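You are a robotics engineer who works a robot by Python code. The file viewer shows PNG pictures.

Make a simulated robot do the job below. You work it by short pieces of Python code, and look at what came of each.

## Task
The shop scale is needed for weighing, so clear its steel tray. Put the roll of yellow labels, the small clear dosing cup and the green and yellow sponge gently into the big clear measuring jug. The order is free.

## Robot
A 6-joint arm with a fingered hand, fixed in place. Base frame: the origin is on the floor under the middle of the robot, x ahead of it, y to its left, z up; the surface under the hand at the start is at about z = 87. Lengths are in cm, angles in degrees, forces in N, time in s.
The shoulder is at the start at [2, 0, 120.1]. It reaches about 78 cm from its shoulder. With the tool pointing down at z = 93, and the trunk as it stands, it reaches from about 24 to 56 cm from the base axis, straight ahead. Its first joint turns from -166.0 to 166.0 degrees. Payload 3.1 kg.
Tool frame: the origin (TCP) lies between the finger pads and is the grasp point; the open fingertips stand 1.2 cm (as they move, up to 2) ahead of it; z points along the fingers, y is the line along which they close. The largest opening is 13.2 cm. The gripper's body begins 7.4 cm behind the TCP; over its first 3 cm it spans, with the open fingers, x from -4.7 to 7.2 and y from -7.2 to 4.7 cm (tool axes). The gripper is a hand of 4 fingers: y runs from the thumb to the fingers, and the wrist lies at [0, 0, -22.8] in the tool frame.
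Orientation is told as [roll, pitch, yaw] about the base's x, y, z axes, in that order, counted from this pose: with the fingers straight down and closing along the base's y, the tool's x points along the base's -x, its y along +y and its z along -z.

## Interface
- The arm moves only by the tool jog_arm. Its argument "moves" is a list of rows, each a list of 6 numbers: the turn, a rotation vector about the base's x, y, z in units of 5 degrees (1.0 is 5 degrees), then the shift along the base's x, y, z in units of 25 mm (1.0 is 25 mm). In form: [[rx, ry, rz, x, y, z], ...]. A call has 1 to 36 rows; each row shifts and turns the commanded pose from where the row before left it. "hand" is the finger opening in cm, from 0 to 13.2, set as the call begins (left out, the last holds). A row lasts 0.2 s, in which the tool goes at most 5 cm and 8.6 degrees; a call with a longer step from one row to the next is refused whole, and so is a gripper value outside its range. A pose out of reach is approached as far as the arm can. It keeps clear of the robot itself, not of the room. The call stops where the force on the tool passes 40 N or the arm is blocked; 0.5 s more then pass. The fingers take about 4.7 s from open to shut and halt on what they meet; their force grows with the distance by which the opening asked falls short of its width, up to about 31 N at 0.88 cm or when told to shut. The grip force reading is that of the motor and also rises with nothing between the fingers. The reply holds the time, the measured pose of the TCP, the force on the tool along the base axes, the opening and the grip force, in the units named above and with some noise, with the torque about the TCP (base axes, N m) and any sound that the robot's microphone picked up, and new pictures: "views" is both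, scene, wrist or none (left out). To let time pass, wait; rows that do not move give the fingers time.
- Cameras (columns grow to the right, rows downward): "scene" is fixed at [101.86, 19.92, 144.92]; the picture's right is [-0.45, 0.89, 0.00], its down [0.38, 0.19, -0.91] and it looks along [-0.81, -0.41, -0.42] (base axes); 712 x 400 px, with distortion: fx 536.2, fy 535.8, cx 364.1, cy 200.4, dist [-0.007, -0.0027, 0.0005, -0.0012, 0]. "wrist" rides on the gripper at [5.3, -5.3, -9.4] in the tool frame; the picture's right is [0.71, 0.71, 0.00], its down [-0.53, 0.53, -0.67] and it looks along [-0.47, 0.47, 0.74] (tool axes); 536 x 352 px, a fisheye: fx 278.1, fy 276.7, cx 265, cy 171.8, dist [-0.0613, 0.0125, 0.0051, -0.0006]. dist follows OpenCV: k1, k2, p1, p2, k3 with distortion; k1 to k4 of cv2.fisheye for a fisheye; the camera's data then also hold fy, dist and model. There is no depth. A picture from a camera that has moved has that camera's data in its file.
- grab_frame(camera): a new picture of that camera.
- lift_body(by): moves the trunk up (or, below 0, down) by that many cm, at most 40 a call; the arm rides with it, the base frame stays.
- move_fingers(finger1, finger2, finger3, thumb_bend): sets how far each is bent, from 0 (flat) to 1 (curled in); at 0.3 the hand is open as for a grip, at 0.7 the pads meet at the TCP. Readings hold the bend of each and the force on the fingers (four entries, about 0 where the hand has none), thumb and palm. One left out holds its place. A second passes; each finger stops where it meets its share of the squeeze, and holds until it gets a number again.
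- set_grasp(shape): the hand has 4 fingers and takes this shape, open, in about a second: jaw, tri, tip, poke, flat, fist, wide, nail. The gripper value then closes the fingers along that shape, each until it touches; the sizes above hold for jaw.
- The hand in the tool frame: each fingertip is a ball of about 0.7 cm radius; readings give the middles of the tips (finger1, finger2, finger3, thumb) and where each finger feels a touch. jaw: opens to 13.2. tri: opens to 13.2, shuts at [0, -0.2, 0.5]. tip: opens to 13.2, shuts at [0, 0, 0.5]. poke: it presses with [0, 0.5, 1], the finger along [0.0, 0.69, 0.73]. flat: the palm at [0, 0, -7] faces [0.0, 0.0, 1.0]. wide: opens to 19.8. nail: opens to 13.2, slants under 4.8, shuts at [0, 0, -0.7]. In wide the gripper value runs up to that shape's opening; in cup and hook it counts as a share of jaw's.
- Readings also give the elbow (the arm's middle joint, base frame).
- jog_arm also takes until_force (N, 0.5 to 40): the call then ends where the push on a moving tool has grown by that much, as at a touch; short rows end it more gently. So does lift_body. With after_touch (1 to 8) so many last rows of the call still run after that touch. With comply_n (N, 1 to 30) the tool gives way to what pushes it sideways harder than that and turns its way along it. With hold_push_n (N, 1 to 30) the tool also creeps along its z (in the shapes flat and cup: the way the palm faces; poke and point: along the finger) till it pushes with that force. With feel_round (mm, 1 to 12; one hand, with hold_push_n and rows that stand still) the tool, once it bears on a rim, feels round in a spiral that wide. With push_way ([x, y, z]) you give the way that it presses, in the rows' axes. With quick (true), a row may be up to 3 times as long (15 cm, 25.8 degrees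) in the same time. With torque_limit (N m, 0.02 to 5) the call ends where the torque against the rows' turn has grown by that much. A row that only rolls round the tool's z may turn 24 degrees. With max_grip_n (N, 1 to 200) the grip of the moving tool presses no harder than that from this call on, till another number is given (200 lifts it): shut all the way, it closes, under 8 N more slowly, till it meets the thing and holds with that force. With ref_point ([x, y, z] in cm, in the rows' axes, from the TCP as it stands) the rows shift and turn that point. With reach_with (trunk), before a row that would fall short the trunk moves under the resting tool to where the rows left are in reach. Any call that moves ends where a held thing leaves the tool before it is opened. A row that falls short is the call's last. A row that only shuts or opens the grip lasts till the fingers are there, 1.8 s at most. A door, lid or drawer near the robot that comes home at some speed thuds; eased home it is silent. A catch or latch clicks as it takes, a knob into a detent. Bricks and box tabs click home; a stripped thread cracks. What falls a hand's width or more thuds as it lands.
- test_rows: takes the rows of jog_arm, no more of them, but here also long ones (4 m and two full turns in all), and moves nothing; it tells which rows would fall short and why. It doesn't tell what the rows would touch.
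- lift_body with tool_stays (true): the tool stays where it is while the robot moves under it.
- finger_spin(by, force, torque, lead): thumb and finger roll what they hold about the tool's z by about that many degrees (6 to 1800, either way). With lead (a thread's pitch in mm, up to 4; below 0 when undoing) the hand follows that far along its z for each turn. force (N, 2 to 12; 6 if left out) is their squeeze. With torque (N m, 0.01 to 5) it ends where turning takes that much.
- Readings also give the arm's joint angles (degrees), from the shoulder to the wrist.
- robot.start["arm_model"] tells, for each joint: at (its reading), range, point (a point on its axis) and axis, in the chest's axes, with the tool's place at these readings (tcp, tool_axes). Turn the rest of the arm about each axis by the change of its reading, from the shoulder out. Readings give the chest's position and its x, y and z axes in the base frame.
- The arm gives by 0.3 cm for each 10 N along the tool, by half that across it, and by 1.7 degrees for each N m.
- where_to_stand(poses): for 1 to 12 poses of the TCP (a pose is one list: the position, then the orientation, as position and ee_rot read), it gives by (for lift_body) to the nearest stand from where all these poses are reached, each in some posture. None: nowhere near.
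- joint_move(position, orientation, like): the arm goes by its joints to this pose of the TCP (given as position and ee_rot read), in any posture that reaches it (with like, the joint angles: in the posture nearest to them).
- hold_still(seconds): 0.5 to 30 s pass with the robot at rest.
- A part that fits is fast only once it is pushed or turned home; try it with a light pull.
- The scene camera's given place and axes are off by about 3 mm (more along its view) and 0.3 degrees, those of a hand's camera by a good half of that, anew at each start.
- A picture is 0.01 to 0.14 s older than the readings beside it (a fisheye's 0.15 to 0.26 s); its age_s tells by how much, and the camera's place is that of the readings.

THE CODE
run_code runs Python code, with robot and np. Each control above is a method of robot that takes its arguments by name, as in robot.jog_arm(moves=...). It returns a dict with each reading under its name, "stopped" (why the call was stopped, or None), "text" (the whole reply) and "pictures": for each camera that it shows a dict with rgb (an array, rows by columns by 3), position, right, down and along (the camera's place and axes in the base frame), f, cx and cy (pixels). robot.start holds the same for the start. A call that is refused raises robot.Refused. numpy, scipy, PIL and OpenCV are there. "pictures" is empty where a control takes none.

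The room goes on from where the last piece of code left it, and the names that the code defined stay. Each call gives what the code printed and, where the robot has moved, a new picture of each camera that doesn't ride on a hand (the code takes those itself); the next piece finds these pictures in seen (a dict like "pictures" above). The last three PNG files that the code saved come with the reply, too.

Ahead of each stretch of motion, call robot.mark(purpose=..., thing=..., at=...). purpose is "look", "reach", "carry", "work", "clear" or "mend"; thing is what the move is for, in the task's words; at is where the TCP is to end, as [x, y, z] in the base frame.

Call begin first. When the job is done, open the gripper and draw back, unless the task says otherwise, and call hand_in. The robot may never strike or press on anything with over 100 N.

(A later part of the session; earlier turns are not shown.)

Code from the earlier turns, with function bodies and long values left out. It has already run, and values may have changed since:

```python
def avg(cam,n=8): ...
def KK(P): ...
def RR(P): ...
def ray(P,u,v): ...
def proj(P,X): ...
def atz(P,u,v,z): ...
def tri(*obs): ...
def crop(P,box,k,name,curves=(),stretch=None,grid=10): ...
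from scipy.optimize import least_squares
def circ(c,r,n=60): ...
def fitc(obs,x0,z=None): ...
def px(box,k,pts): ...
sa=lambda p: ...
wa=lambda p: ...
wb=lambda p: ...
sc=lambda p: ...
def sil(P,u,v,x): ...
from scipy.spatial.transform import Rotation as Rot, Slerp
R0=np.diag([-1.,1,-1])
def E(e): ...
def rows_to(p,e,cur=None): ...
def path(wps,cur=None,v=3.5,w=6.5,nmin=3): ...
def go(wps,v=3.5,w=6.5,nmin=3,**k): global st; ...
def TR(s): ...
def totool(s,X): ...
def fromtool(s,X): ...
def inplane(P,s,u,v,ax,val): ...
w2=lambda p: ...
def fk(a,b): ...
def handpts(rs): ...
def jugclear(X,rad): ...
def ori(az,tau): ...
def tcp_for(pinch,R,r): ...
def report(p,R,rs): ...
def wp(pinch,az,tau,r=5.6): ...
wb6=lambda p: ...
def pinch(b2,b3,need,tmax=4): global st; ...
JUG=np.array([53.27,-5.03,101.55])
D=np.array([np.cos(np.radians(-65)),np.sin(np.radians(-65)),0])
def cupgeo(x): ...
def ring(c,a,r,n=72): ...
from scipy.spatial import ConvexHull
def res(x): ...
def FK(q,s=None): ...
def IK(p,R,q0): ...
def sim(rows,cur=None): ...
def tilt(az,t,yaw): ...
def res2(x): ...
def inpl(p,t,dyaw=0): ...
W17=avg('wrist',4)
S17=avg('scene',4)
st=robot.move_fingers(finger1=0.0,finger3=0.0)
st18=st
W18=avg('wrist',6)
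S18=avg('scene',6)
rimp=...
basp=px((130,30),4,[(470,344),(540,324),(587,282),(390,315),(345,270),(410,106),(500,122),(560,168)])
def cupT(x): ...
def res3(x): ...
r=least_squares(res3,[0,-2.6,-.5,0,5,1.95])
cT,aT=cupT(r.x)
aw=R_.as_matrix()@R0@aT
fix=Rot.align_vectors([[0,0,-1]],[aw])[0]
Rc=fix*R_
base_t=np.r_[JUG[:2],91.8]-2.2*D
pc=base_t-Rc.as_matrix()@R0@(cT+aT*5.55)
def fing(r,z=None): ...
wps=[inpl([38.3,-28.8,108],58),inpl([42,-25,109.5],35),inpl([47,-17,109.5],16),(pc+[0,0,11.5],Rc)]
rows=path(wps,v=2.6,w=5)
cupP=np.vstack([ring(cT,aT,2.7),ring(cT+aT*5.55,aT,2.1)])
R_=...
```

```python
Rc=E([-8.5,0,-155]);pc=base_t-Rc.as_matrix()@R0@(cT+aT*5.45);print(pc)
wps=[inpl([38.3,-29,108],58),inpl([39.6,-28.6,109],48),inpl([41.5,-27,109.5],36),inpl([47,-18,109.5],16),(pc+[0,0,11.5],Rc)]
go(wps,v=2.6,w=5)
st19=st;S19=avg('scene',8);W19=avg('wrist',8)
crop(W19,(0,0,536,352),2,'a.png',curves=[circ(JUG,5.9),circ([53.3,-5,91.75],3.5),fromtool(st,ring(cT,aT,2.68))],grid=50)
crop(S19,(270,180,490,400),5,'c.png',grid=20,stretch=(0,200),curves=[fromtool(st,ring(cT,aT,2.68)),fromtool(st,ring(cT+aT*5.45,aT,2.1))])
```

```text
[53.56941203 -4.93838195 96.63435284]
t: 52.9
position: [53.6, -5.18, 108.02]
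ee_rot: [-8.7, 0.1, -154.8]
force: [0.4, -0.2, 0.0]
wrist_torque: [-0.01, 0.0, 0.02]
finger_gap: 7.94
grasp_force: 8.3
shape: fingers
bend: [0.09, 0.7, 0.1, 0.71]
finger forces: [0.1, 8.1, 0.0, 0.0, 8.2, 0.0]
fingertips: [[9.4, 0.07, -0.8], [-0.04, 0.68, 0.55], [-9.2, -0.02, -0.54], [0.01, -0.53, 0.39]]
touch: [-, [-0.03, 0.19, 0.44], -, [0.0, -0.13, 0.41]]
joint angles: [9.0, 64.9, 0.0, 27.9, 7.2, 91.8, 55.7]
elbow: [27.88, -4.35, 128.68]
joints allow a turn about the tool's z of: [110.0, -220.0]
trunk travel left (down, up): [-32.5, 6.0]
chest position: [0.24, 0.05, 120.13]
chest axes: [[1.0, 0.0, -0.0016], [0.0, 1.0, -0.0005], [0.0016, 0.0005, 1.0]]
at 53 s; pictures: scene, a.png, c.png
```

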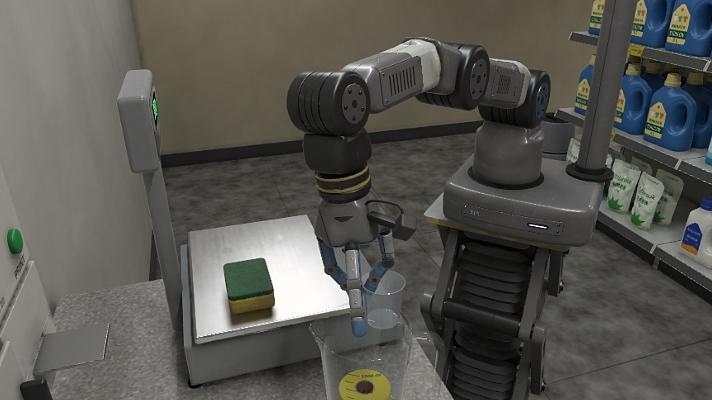

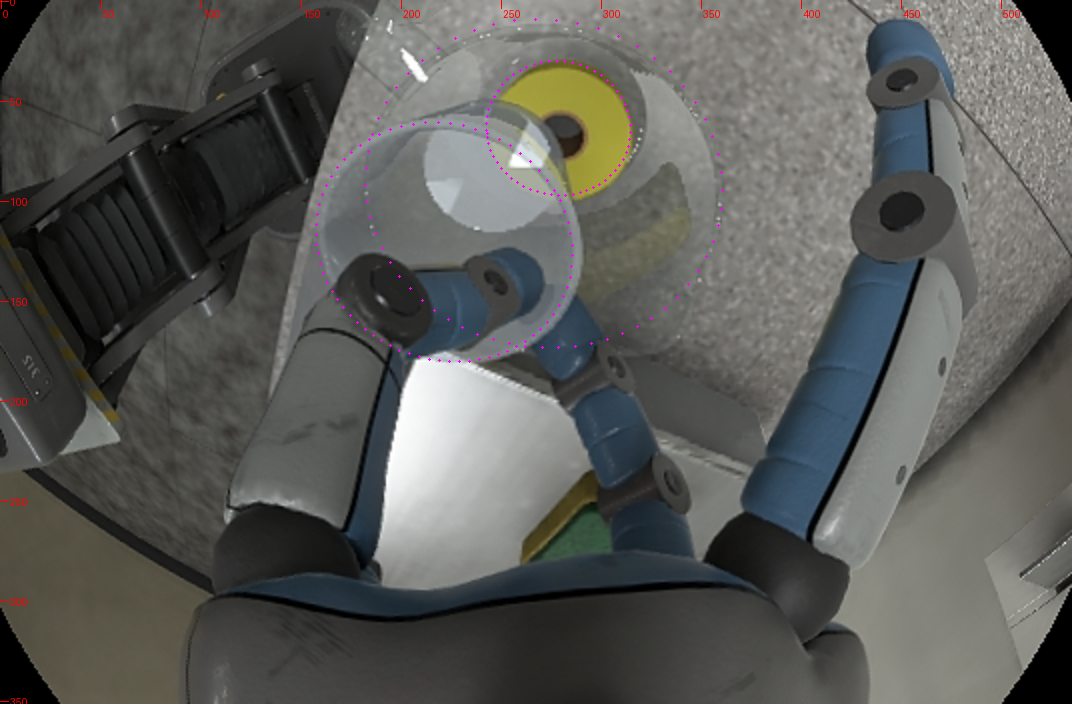

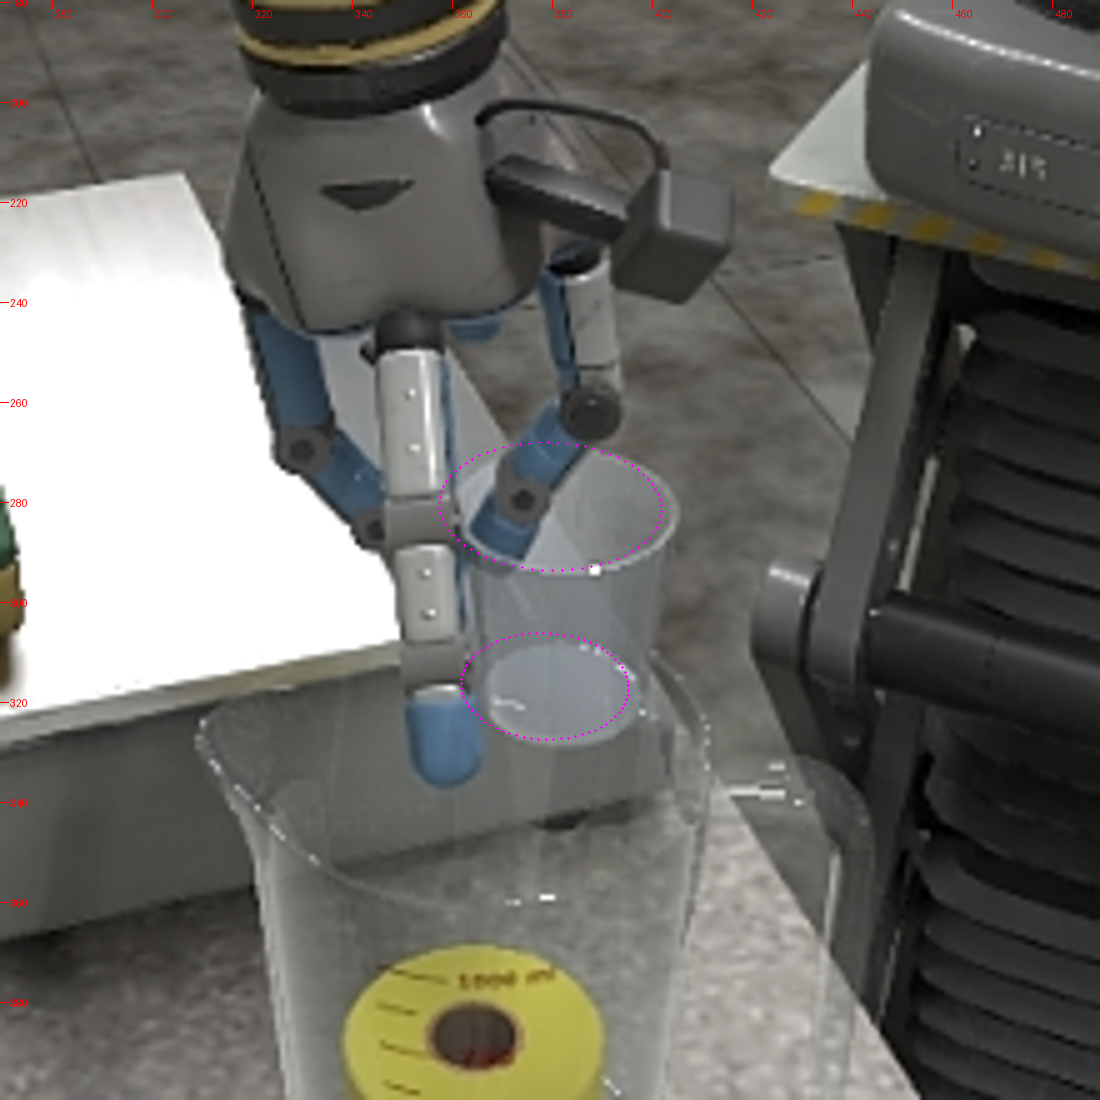

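```python
for z in (99,98.5,98,97.5): print(z,report(np.array([53.4,-5.2,z]),Rc,[9.4,.7,9.2,.7]))
go([(np.array([53.45,-5.2,103]),Rc),(np.array([53.4,-5.2,98.7]),Rc)],v=1.2,until_force=2)
st20=st;S20=avg('scene',8);W20=avg('wrist',8)
crop(W20,(0,0,536,352),2,'a.png',curves=[circ(JUG,5.9),circ([53.3,-5,91.75],3.5)],grid=50)
crop(S20,(270,220,460,400),6,'c.png',grid=20,stretch=(0,200))
```

```text
99 {'f1.0': 0.99, 'f1.1': 0.76, 'f2.0': 0.77, 'f2.1': 0.77, 'f3.1': 0.79}
98.5 {'f1.0': 0.53, 'f1.1': 0.42, 'f2.0': 0.69, 'f2.1': 0.72, 'f3.0': 0.65, 'f3.1': 0.48}
98 {'f1.0': 0.1, 'f1.1': 0.09, 'f2.0': 0.6, 'f2.1': 0.68, 'f3.0': 0.22, 'f3.1': 0.17}
97.5 {'f1.0': -0.25, 'f1.1': -0.25, 'f2.0': 0.49, 'f2.1': 0.64, 'f3.0': -0.15, 'f3.1': -0.15}
t: 57.1
position: [53.42, -5.25, 98.78]
ee_rot: [-8.4, 0.0, -155.1]
force: [0.5, 0.4, -0.8]
wrist_torque: [-0.01, 0.0, 0.0]
finger_gap: 7.94
grasp_force: 8.0
shape: fingers
bend: [0.09, 0.7, 0.1, 0.71]
finger forces: [0.0, 8.2, 0.0, 0.0, 8.0, 0.1]
fingertips: [[9.4, 0.07, -0.8], [-0.04, 0.68, 0.55], [-9.2, -0.02, -0.54], [0.01, -0.53, 0.39]]
touch: [-, [0.06, 0.18, 0.52], -, [0.03, -0.11, 0.41]]
joint angles: [8.9, 67.6, 0.0, 42.3, 7.2, 74.8, 54.0]
elbow: [28.51, -3.93, 127.68]
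joints allow a turn about the tool's z of: [110.0, -220.0]
trunk travel left (down, up): [-32.5, 6.0]
chest position: [0.25, 0.05, 120.12]
chest axes: [[1.0, 0.0, -0.0017], [0.0, 1.0, -0.0005], [0.0017, 0.0005, 1.0]]
at 57 s; pictures: scene, a.png, c.png
```

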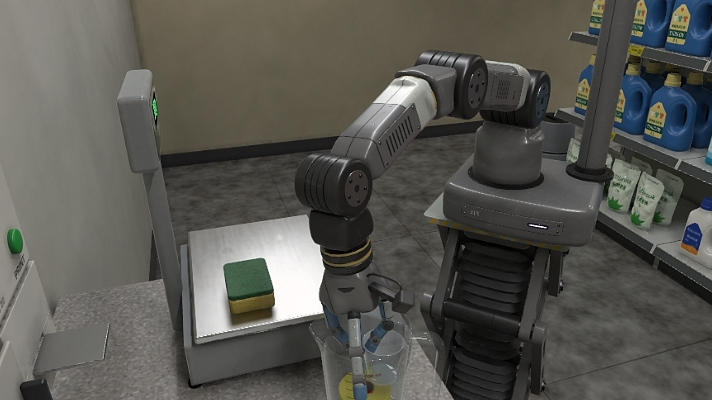

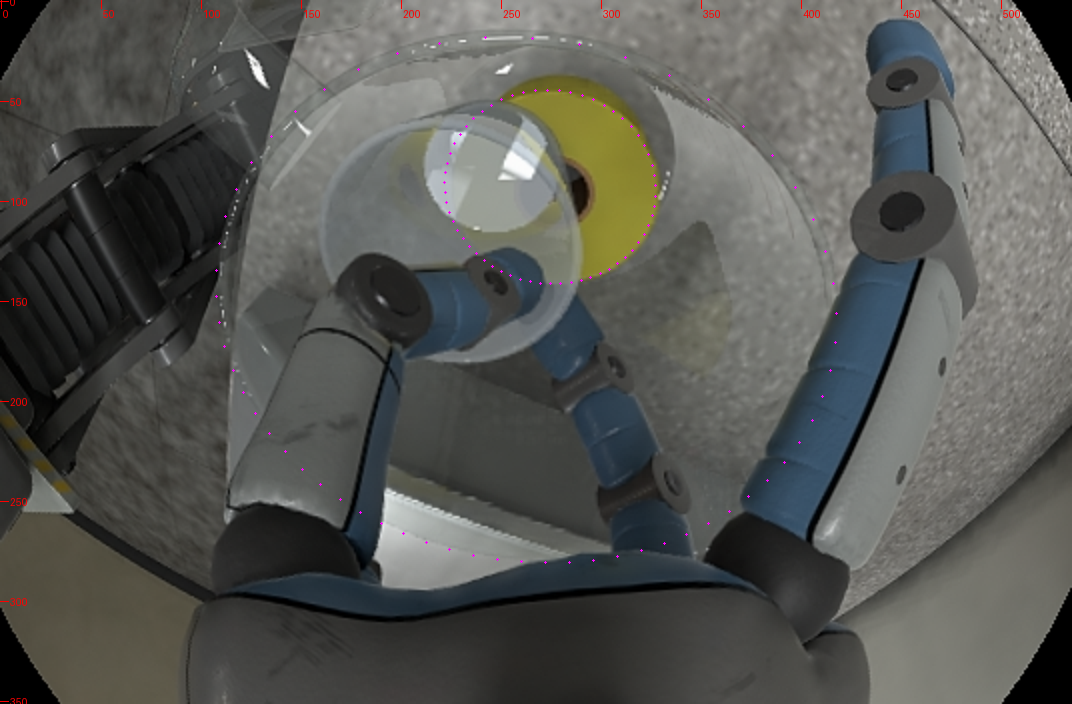

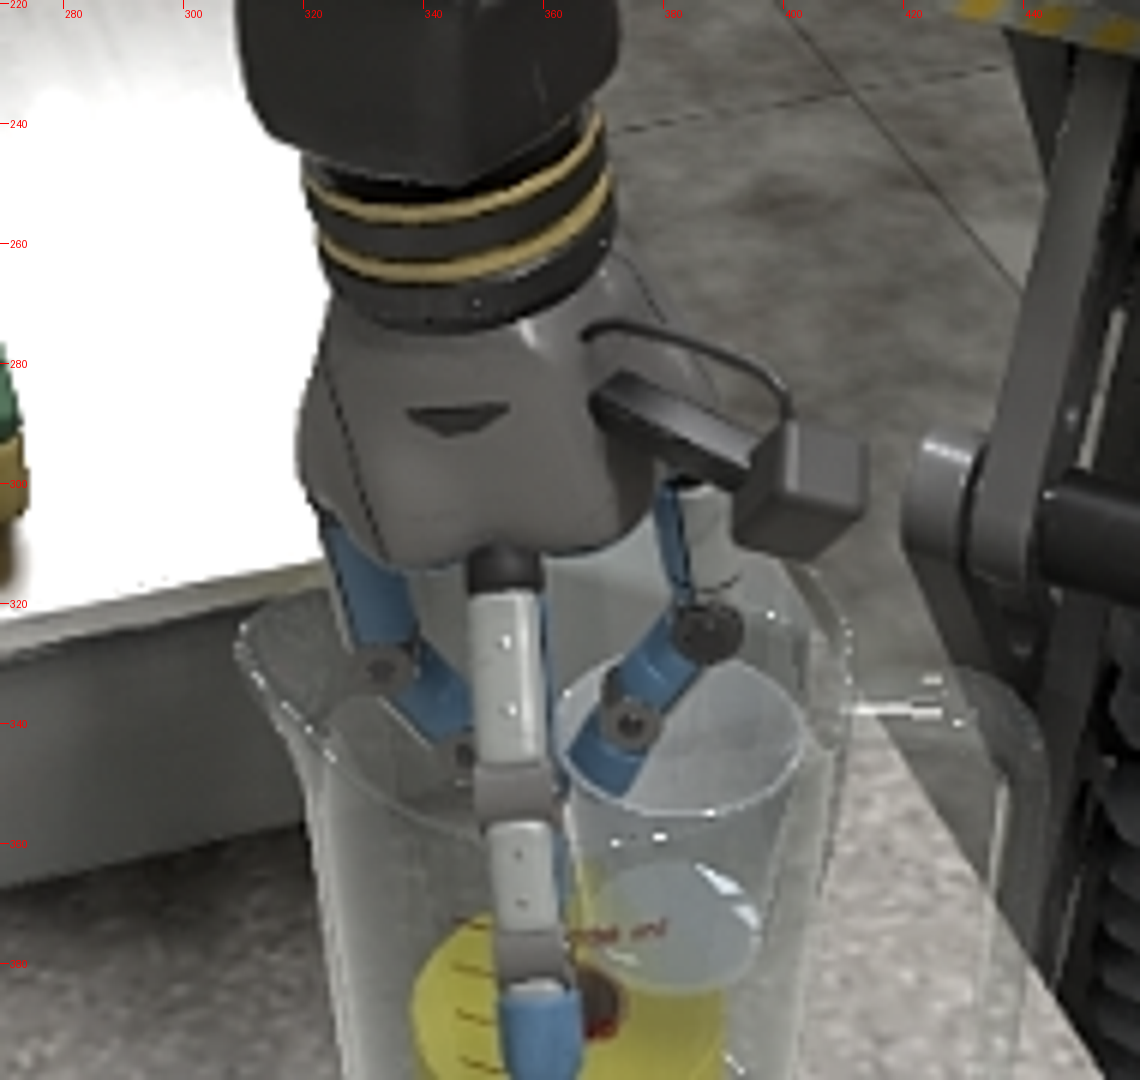

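```python
go([(np.array([53.36,-5.14,97.9]),Rc)],v=.35,until_force=2)
robot.mark(purpose='clear',thing='small clear dosing cup',at=[53.3,-5.2,105])
st=robot.move_fingers(finger2=0.68,thumb_bend=0.68);print(st['text'])
st21=st;S21=avg('scene',8);W21=avg('wrist',8)
crop(W21,(0,0,536,352),2,'a.png',grid=50)
crop(S21,(270,220,460,400),6,'c.png',grid=20,stretch=(0,200))
```

```text
t: 58.4
position: [53.4, -5.09, 97.95]
ee_rot: [-8.4, 0.0, -155.1]
force: [-0.3, -0.1, 0.9]
wrist_torque: [-0.04, -0.02, -0.02]
finger_gap: 7.94
grasp_force: 8.7
shape: fingers
bend: [0.09, 0.7, 0.1, 0.71]
finger forces: [0.1, 8.1, 0.0, 0.0, 8.0, 0.0]
fingertips: [[9.4, 0.07, -0.8], [-0.04, 0.68, 0.55], [-9.2, -0.02, -0.54], [0.01, -0.53, 0.39]]
touch: [-, [0.02, 0.2, 0.52], -, [-0.05, -0.1, 0.42]]
joint angles: [8.8, 68.0, 0.0, 43.3, 7.3, 73.3, 53.9]
elbow: [28.41, -4.16, 127.24]
joints allow a turn about the tool's z of: [110.0, -220.0]
trunk travel left (down, up): [-32.5, 6.0]
chest position: [0.24, 0.05, 120.13]
chest axes: [[1.0, 0.0, -0.0016], [0.0, 1.0, -0.0005], [0.0016, 0.0005, 1.0]]
t: 59.5
position: [53.4, -5.07, 97.95]
ee_rot: [-8.4, 0.0, -155.1]
force: [0.2, 0.0, 0.2]
mean force: [-0.14, 0.11, -0.07]
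wrist_torque: [-0.01, 0.01, 0.03]
finger_gap: 8.42
grasp_force: 0.1
shape: fingers
bend: [0.05, 0.68, 0.04, 0.68]
finger forces: [0.0, 0.2, 0.0, 0.0, 0.1, 0.1]
fingertips: [[9.7, 0.05, -1.02], [0.06, 0.99, 0.49], [-9.7, -0.02, -1.19], [-0.01, -1.02, 0.51]]
joint angles: [8.8, 68.0, 0.0, 43.3, 7.3, 73.3, 53.9]
elbow: [28.41, -4.16, 127.24]
trunk travel left (down, up): [-32.5, 6.0]
chest position: [0.24, 0.05, 120.13]
chest axes: [[1.0, 0.0, -0.0016], [0.0, 1.0, -0.0005], [0.0016, 0.0005, 1.0]]
at 60 s; pictures: scene, a.png, c.png
```

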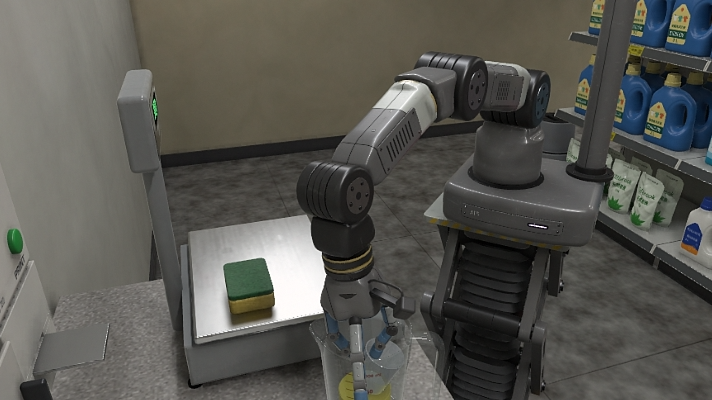

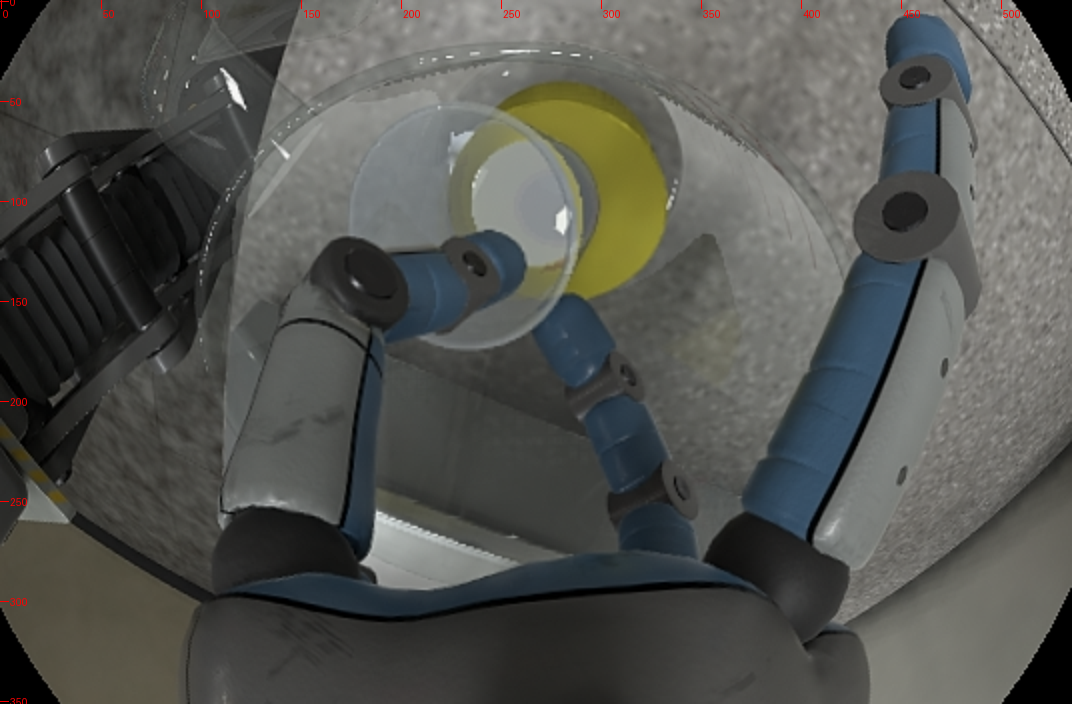

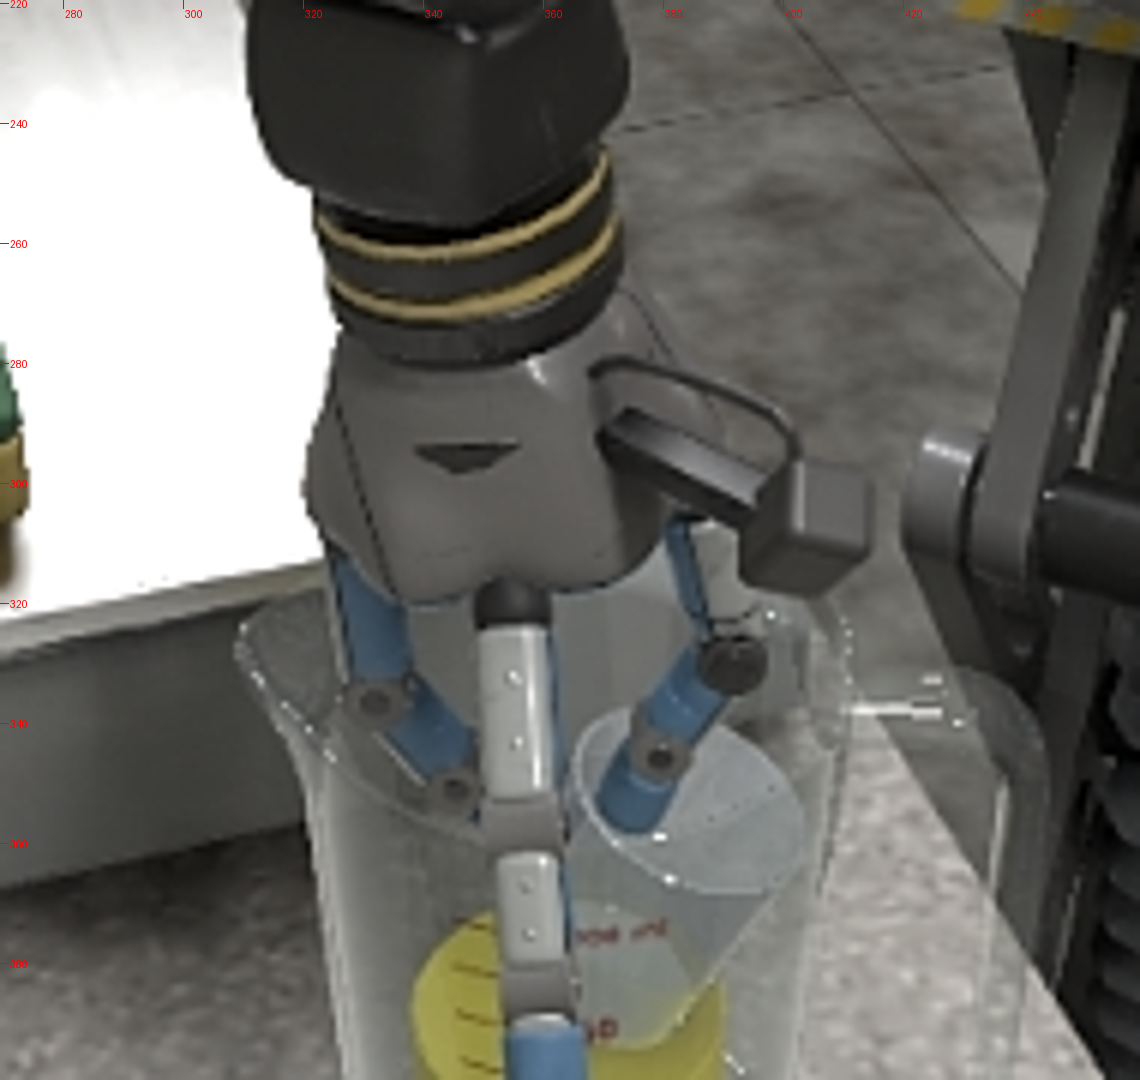

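```python
S21=avg('scene',8);W21=avg('wrist',8)
crop(W21,(160,30,350,200),6,'a.png',grid=20,stretch=(30,180))
```

```text
at 60 s; pictures: a.png
```

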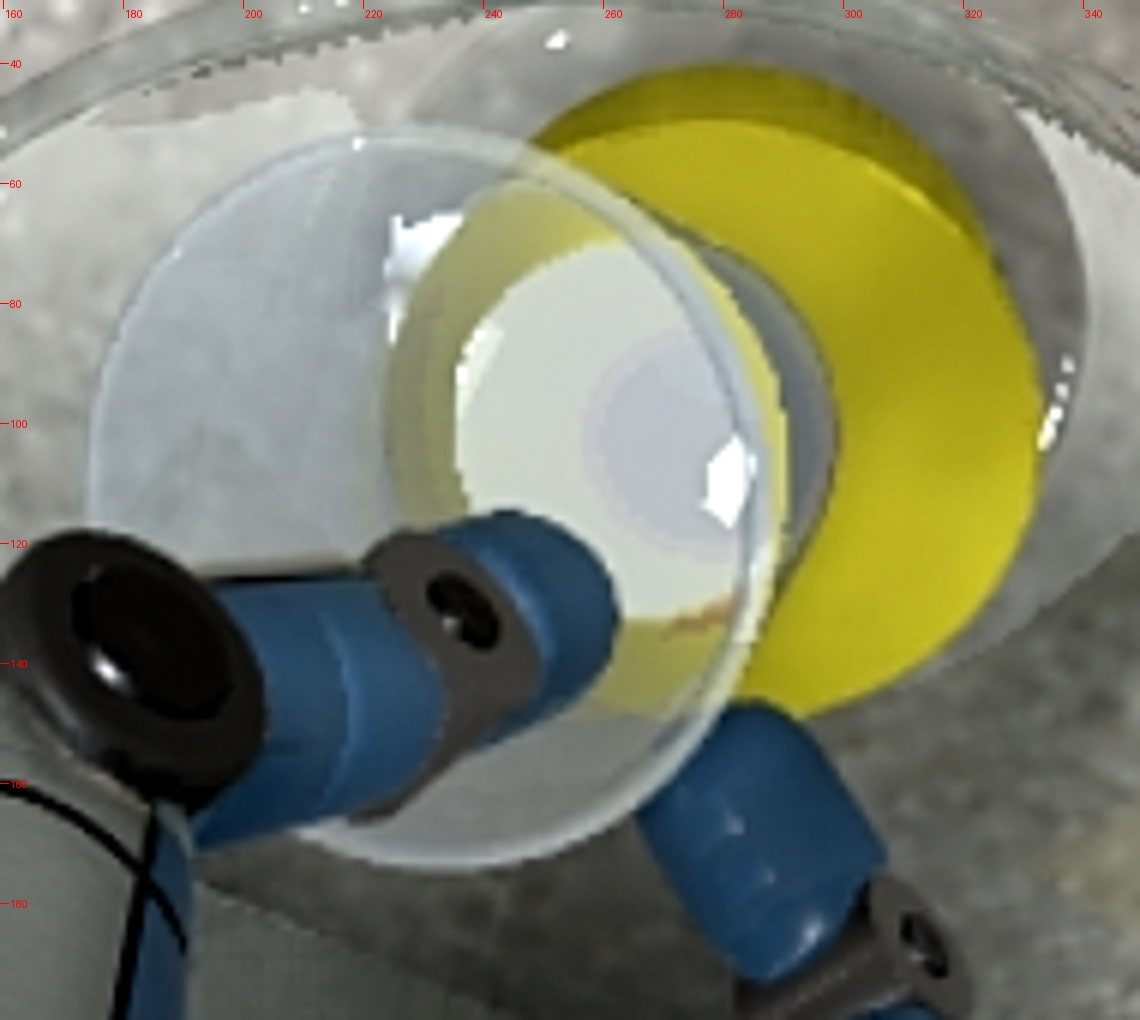

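```python
def fitcup(W,s,rimp,basp,x0):
    def f(x):
        c,a=cupT(x);out=[]
        for pts,cc,rr in [(rimp,c,2.68),(basp,c+a*5.25,x[5])]:
            eq=ConvexHull(proj(W,fromtool(s,ring(cc,a,rr,400)))).equations;out+=[(eq[:,:2]@p+eq[:,2]).max() for p in pts]
        return out
    r=least_squares(f,x0);print(r.x.round(2),np.round(r.fun,1));return cupT(r.x)
c21,a21=fitcup(W21,st21,px((160,30),6,[(85,480),(115,330),(172,243),(260,168),(410,122),(530,142),(640,212),(725,325),(772,470),(768,610),(715,735),(635,815),(540,858),(440,872),(310,842)]),px((160,30),6,[(455,410),(480,320),(545,258),(620,238),(720,270),(778,380),(788,480),(640,620),(468,510)]),[0,-2.4,0,0,30,1.9])
rimT=ring(c21,a21,2.68);print('near rim in tool',rimT[rimT[:,1].argmax()])
rimW=fromtool(st21,rimT);basW=fromtool(st21,ring(c21+a21*5.45,a21,2.08))
aw=TR(st21)@a21;print('tilt',np.degrees(np.arccos(-aw[2])),aw)
lo=basW[basW[:,2].argmin()];print('lowest',lo,(lo-JUG)@D,'top',rimW[rimW[:,2].argmax()],'wall clear',jugclear(rimW,0).min())
print('roll',fitc([(W21,px((160,30),6,[(382,410),(560,155),(710,119),(880,165),(1000,275),(1043,440),(990,605),(810,716),(600,712),(440,260)]))],[53.3,-5,91.75,3.5],z=91.75))
for z in (97.6,97.3,97.0): print(z,report(np.array([53.4,-5.07,z]),Rc,[9.75,.7,9.75,.7]),report(np.array([53.4,-5.07,z]),Rc,[10.1,.7,10.1,.7]))
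crop(S21,(270,220,460,400),6,'c.png',grid=20,stretch=(0,200),curves=[rimW,basW,fromtool(st21,st21['fingertips'])])
```

```text
[ 0.   -2.49  0.52 -2.91 26.46  1.83] [-0.7 -0.5 -0.7 -0.1  1.1  1.1  0.1 -0.9 -0.8 -0.1  0.5  0.6  0.1  0.3
  0.2 -1.5 -0.4  0.8  1.5  1.2 -2.5 -1.1  2.  -0.1]
near rim in tool [ 0.05412284 -0.08597898 -0.67235889]
tilt 18.24335704200399 [ 0.08919845 -0.30007708 -0.94973543]
lowest [52.29034512 -2.5023     91.97205724] -2.7048942337634716 top [53.01690485 -5.22200099 98.63804835] wall clear 0.31039327885566614
roll (array([53.43, -5.18, 91.75,  3.53]), array([ 0.01, -0.01,  0.04,  0.02,  0.02, -0.04,  0.  , -0.04,  0.06,
       -0.07,  0.  ]))
97.6 {'f1.0': 0.06, 'f1.1': 0.06, 'f2.0': 0.62, 'f2.1': 0.76, 'f3.0': -0.09, 'f3.1': -0.09} {'f1.0': 0.3, 'f1.1': 0.3, 'f2.0': 0.62, 'f2.1': 0.76, 'f3.0': 0.15, 'f3.1': 0.15}
97.3 {'f1.0': -0.1, 'f1.1': -0.09, 'f2.0': 0.59, 'f2.1': 0.74, 'f3.0': -0.27, 'f3.1': -0.27} {'f1.0': 0.1, 'f1.1': 0.14, 'f2.0': 0.59, 'f2.1': 0.74, 'f3.0': -0.04, 'f3.1': -0.04}
97.0 {'f1.0': -0.34, 'f1.1': -0.16, 'f2.0': 0.5, 'f2.1': 0.72, 'f3.0': -0.45, 'f3.1': -0.36} {'f1.0': -0.14, 'f1.1': 0.04, 'f2.0': 0.5, 'f2.1': 0.72, 'f3.0': -0.26, 'f3.1': -0.16}
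at 60 s; pictures: c.png
```

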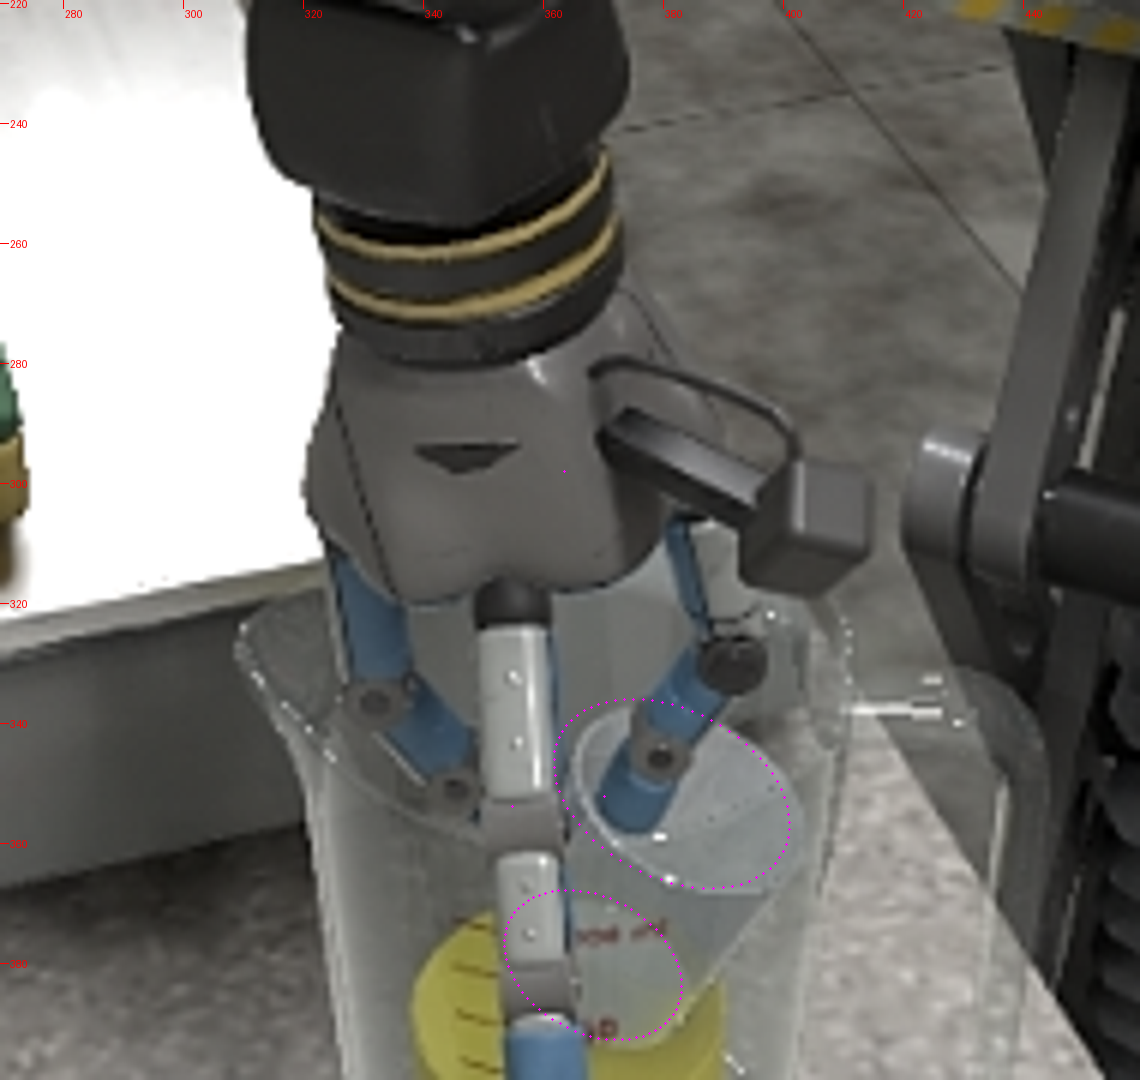

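```python
robot.mark(purpose='mend',thing='small clear dosing cup',at=[53.35,-5.1,97.4])
go([(np.array(st['position'])+[0,0,.45],Rc)],nmin=2)
st=robot.move_fingers(finger1=0,finger3=0,finger2=0.73,thumb_bend=0.73);print(st['text'])
st22=st;S22=avg('scene',8);W22=avg('wrist',8)
crop(W22,(140,30,350,200),6,'a.png',grid=20,stretch=(30,180))
crop(S22,(270,220,460,400),6,'c.png',grid=20,stretch=(0,200))
```

```text
t: 60.2
position: [53.45, -5.05, 98.39]
ee_rot: [-8.4, 0.0, -155.1]
force: [-0.4, -0.5, -0.6]
wrist_torque: [0.02, 0.03, -0.04]
finger_gap: 8.42
grasp_force: 0.0
shape: fingers
bend: [0.05, 0.68, 0.0, 0.68]
finger forces: [0.0, 0.0, 0.0, 0.0, 0.1, 0.1]
fingertips: [[9.7, 0.05, -1.02], [0.06, 0.99, 0.49], [-9.79, 0.02, -1.17], [-0.01, -1.02, 0.51]]
joint angles: [8.8, 67.8, 0.0, 42.8, 7.3, 74.2, 54.1]
elbow: [28.41, -4.05, 127.27]
joints allow a turn about the tool's z of: [110.0, -220.0]
trunk travel left (down, up): [-32.5, 6.0]
chest position: [0.24, 0.05, 120.13]
chest axes: [[1.0, 0.0, -0.0016], [0.0, 1.0, -0.0005], [0.0016, 0.0005, 1.0]]
t: 61.2
position: [53.46, -5.05, 98.37]
ee_rot: [-8.4, 0.0, -155.1]
force: [0.1, 0.8, 0.1]
mean force: [0.14, -0.16, 0.04]
wrist_torque: [0.01, 0.03, 0.0]
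finger_gap: 8.32
grasp_force: 5.0
shape: fingers
bend: [0.05, 0.68, 0.0, 0.7]
finger forces: [0.0, 4.7, 0.0, 0.0, 4.7, 0.0]
fingertips: [[9.7, 0.05, -1.02], [-0.01, 0.88, 0.53], [-9.79, 0.02, -1.17], [0.03, -0.25, 0.43]]
touch: [-, [0.01, 0.46, 0.47], -, [0.06, 0.23, 0.44]]
joint angles: [8.8, 67.8, 0.0, 42.7, 7.3, 74.1, 54.1]
elbow: [28.41, -4.05, 127.27]
trunk travel left (down, up): [-32.5, 6.0]
chest position: [0.25, 0.05, 120.13]
chest axes: [[1.0, 0.0, -0.0016], [0.0, 1.0, -0.0005], [0.0016, 0.0005, 1.0]]
at 61 s; pictures: scene, a.png, c.png
```

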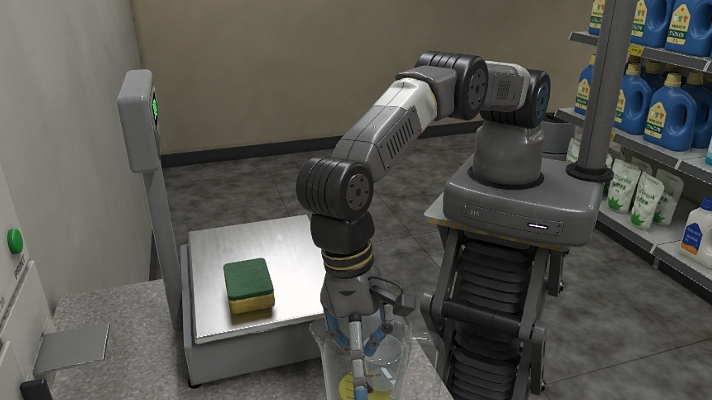

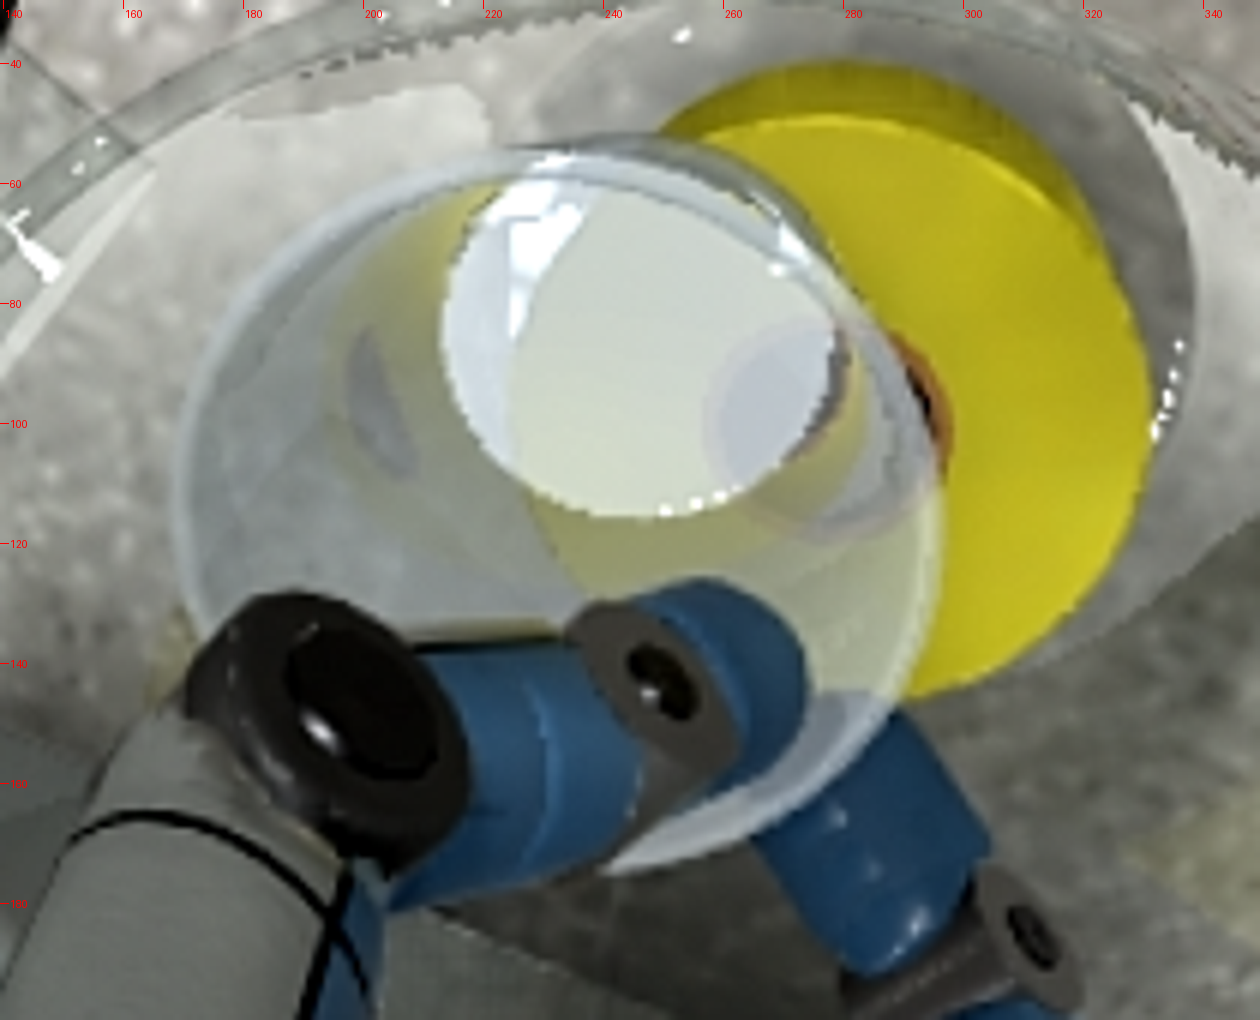

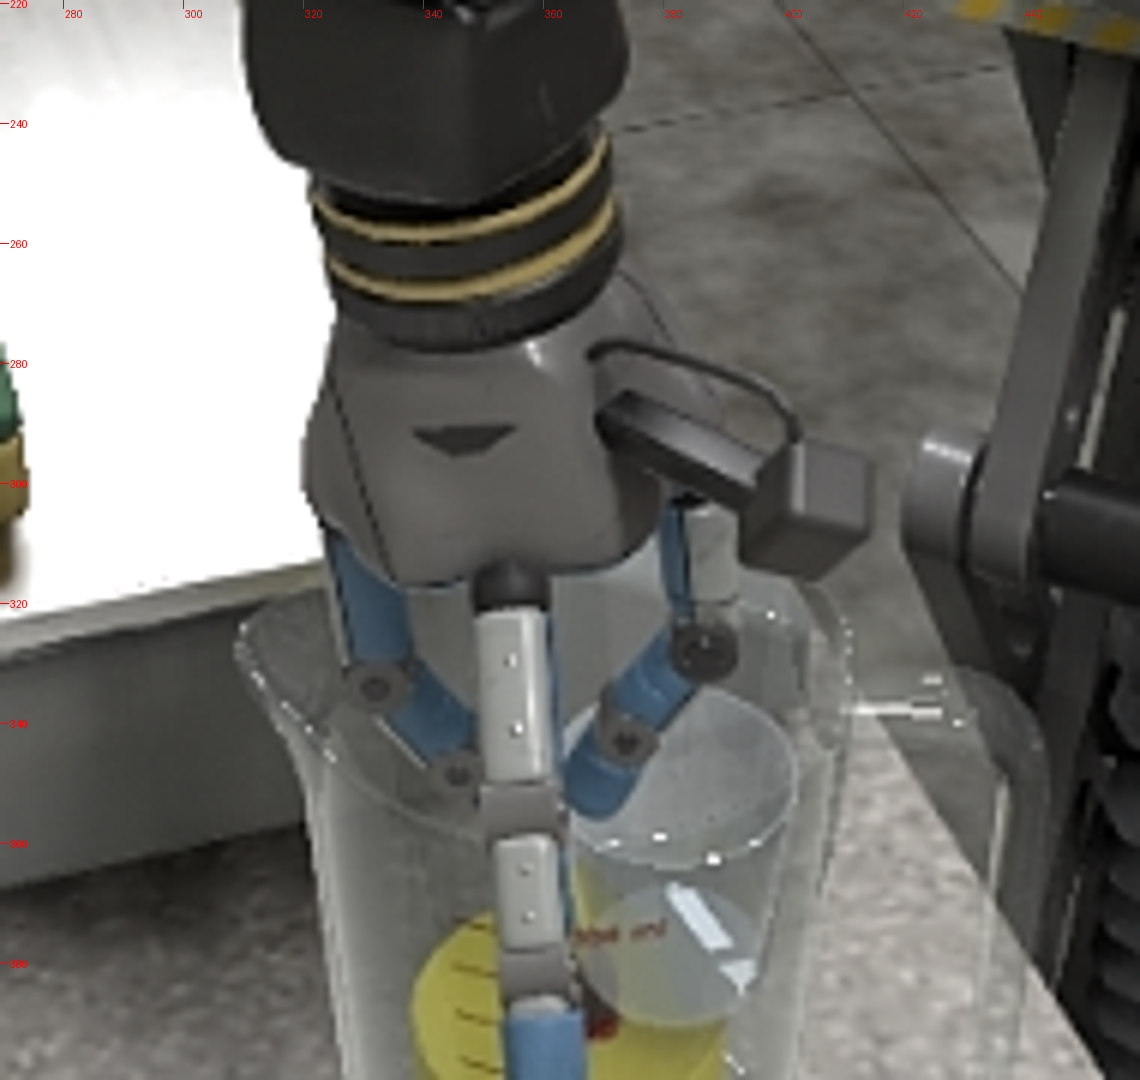

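```python
c22,a22=fitcup(W22,st22,px((140,30),6,[(168,500),(185,380),(255,260),(370,178),(520,146),(680,176),(810,265),(905,395),(945,540),(920,675),(850,775),(750,840),(610,878),(195,640)]),px((140,30),6,[(440,340),(465,240),(470,435),(540,495),(640,520),(740,495),(810,430),(835,345)]),[0,-2.1,0,0,8,1.85])
rimT=ring(c22,a22,2.68);print('near rim in tool',rimT[rimT[:,1].argmax()])
bc=fromtool(st22,c22+a22*5.45);aw=TR(st22)@a22;print('base',bc,(bc-JUG)@D,'tilt',np.degrees(np.arccos(-aw[2])),aw,'wall',jugclear(fromtool(st22,rimT),0).min())
tgt=np.array([53.35,-4.93,97.5]);print(report(tgt,Rc,[9.7,.9,9.8,.3]))
go([(tgt,Rc)],v=.3,until_force=1.8)
st23=st;S23=avg('scene',8);W23=avg('wrist',8)
crop(W23,(140,30,350,200),6,'a.png',grid=20,stretch=(30,180))
crop(S23,(270,220,460,400),6,'c.png',grid=20,stretch=(0,200))
print(fromtool(st,c22+a22*5.45))
```

```text
[ 0.28 -2.39  0.1  -3.81  8.86  1.91] [-1.1 -0.4  0.6  1.   0.8  0.2 -1.3 -1.3  0.3  1.   0.9 -0.  -0.1 -0.5
  0.1  0.   0.5  0.1 -0.2 -0.2 -0.1 -0.2]
near rim in tool [ 0.21113386  0.26129078 -0.31275645]
base [52.40522851 -2.96911801 93.17746415] -2.2332616208175207 tilt 3.789847031438583 [-0.05616901 -0.0348406  -0.9978132 ] wall 0.4283228986122706
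{'f1.0': -0.03, 'f1.1': -0.03, 'f2.0': 0.62, 'f2.1': 0.72, 'f3.0': -0.15, 'f3.1': -0.15}
t: 62.3
position: [53.09, -4.99, 97.39]
ee_rot: [-8.5, 0.0, -155.1]
force: [0.5, 0.5, -0.2]
wrist_torque: [0.0, -0.01, 0.04]
finger_gap: 8.32
grasp_force: 5.2
shape: fingers
bend: [0.05, 0.68, 0.0, 0.7]
finger forces: [0.0, 4.8, 0.1, 0.0, 4.9, 0.0]
fingertips: [[9.7, 0.05, -1.02], [-0.01, 1.02, 0.48], [-9.79, 0.02, -1.17], [-0.01, -0.23, 0.42]]
touch: [-, [-0.01, 0.52, 0.49], -, [-0.03, 0.19, 0.42]]
joint angles: [8.7, 68.0, 0.0, 44.2, 7.3, 72.5, 53.9]
elbow: [28.41, -3.89, 127.27]
joints allow a turn about the tool's z of: [110.0, -220.0]
trunk travel left (down, up): [-32.5, 6.0]
chest position: [0.25, 0.05, 120.12]
chest axes: [[1.0, 0.0, -0.0017], [0.0, 1.0, -0.0005], [0.0017, 0.0005, 1.0]]
[52.03141429 -2.90090098 92.20154138]
at 62 s; pictures: scene, a.png, c.png
```

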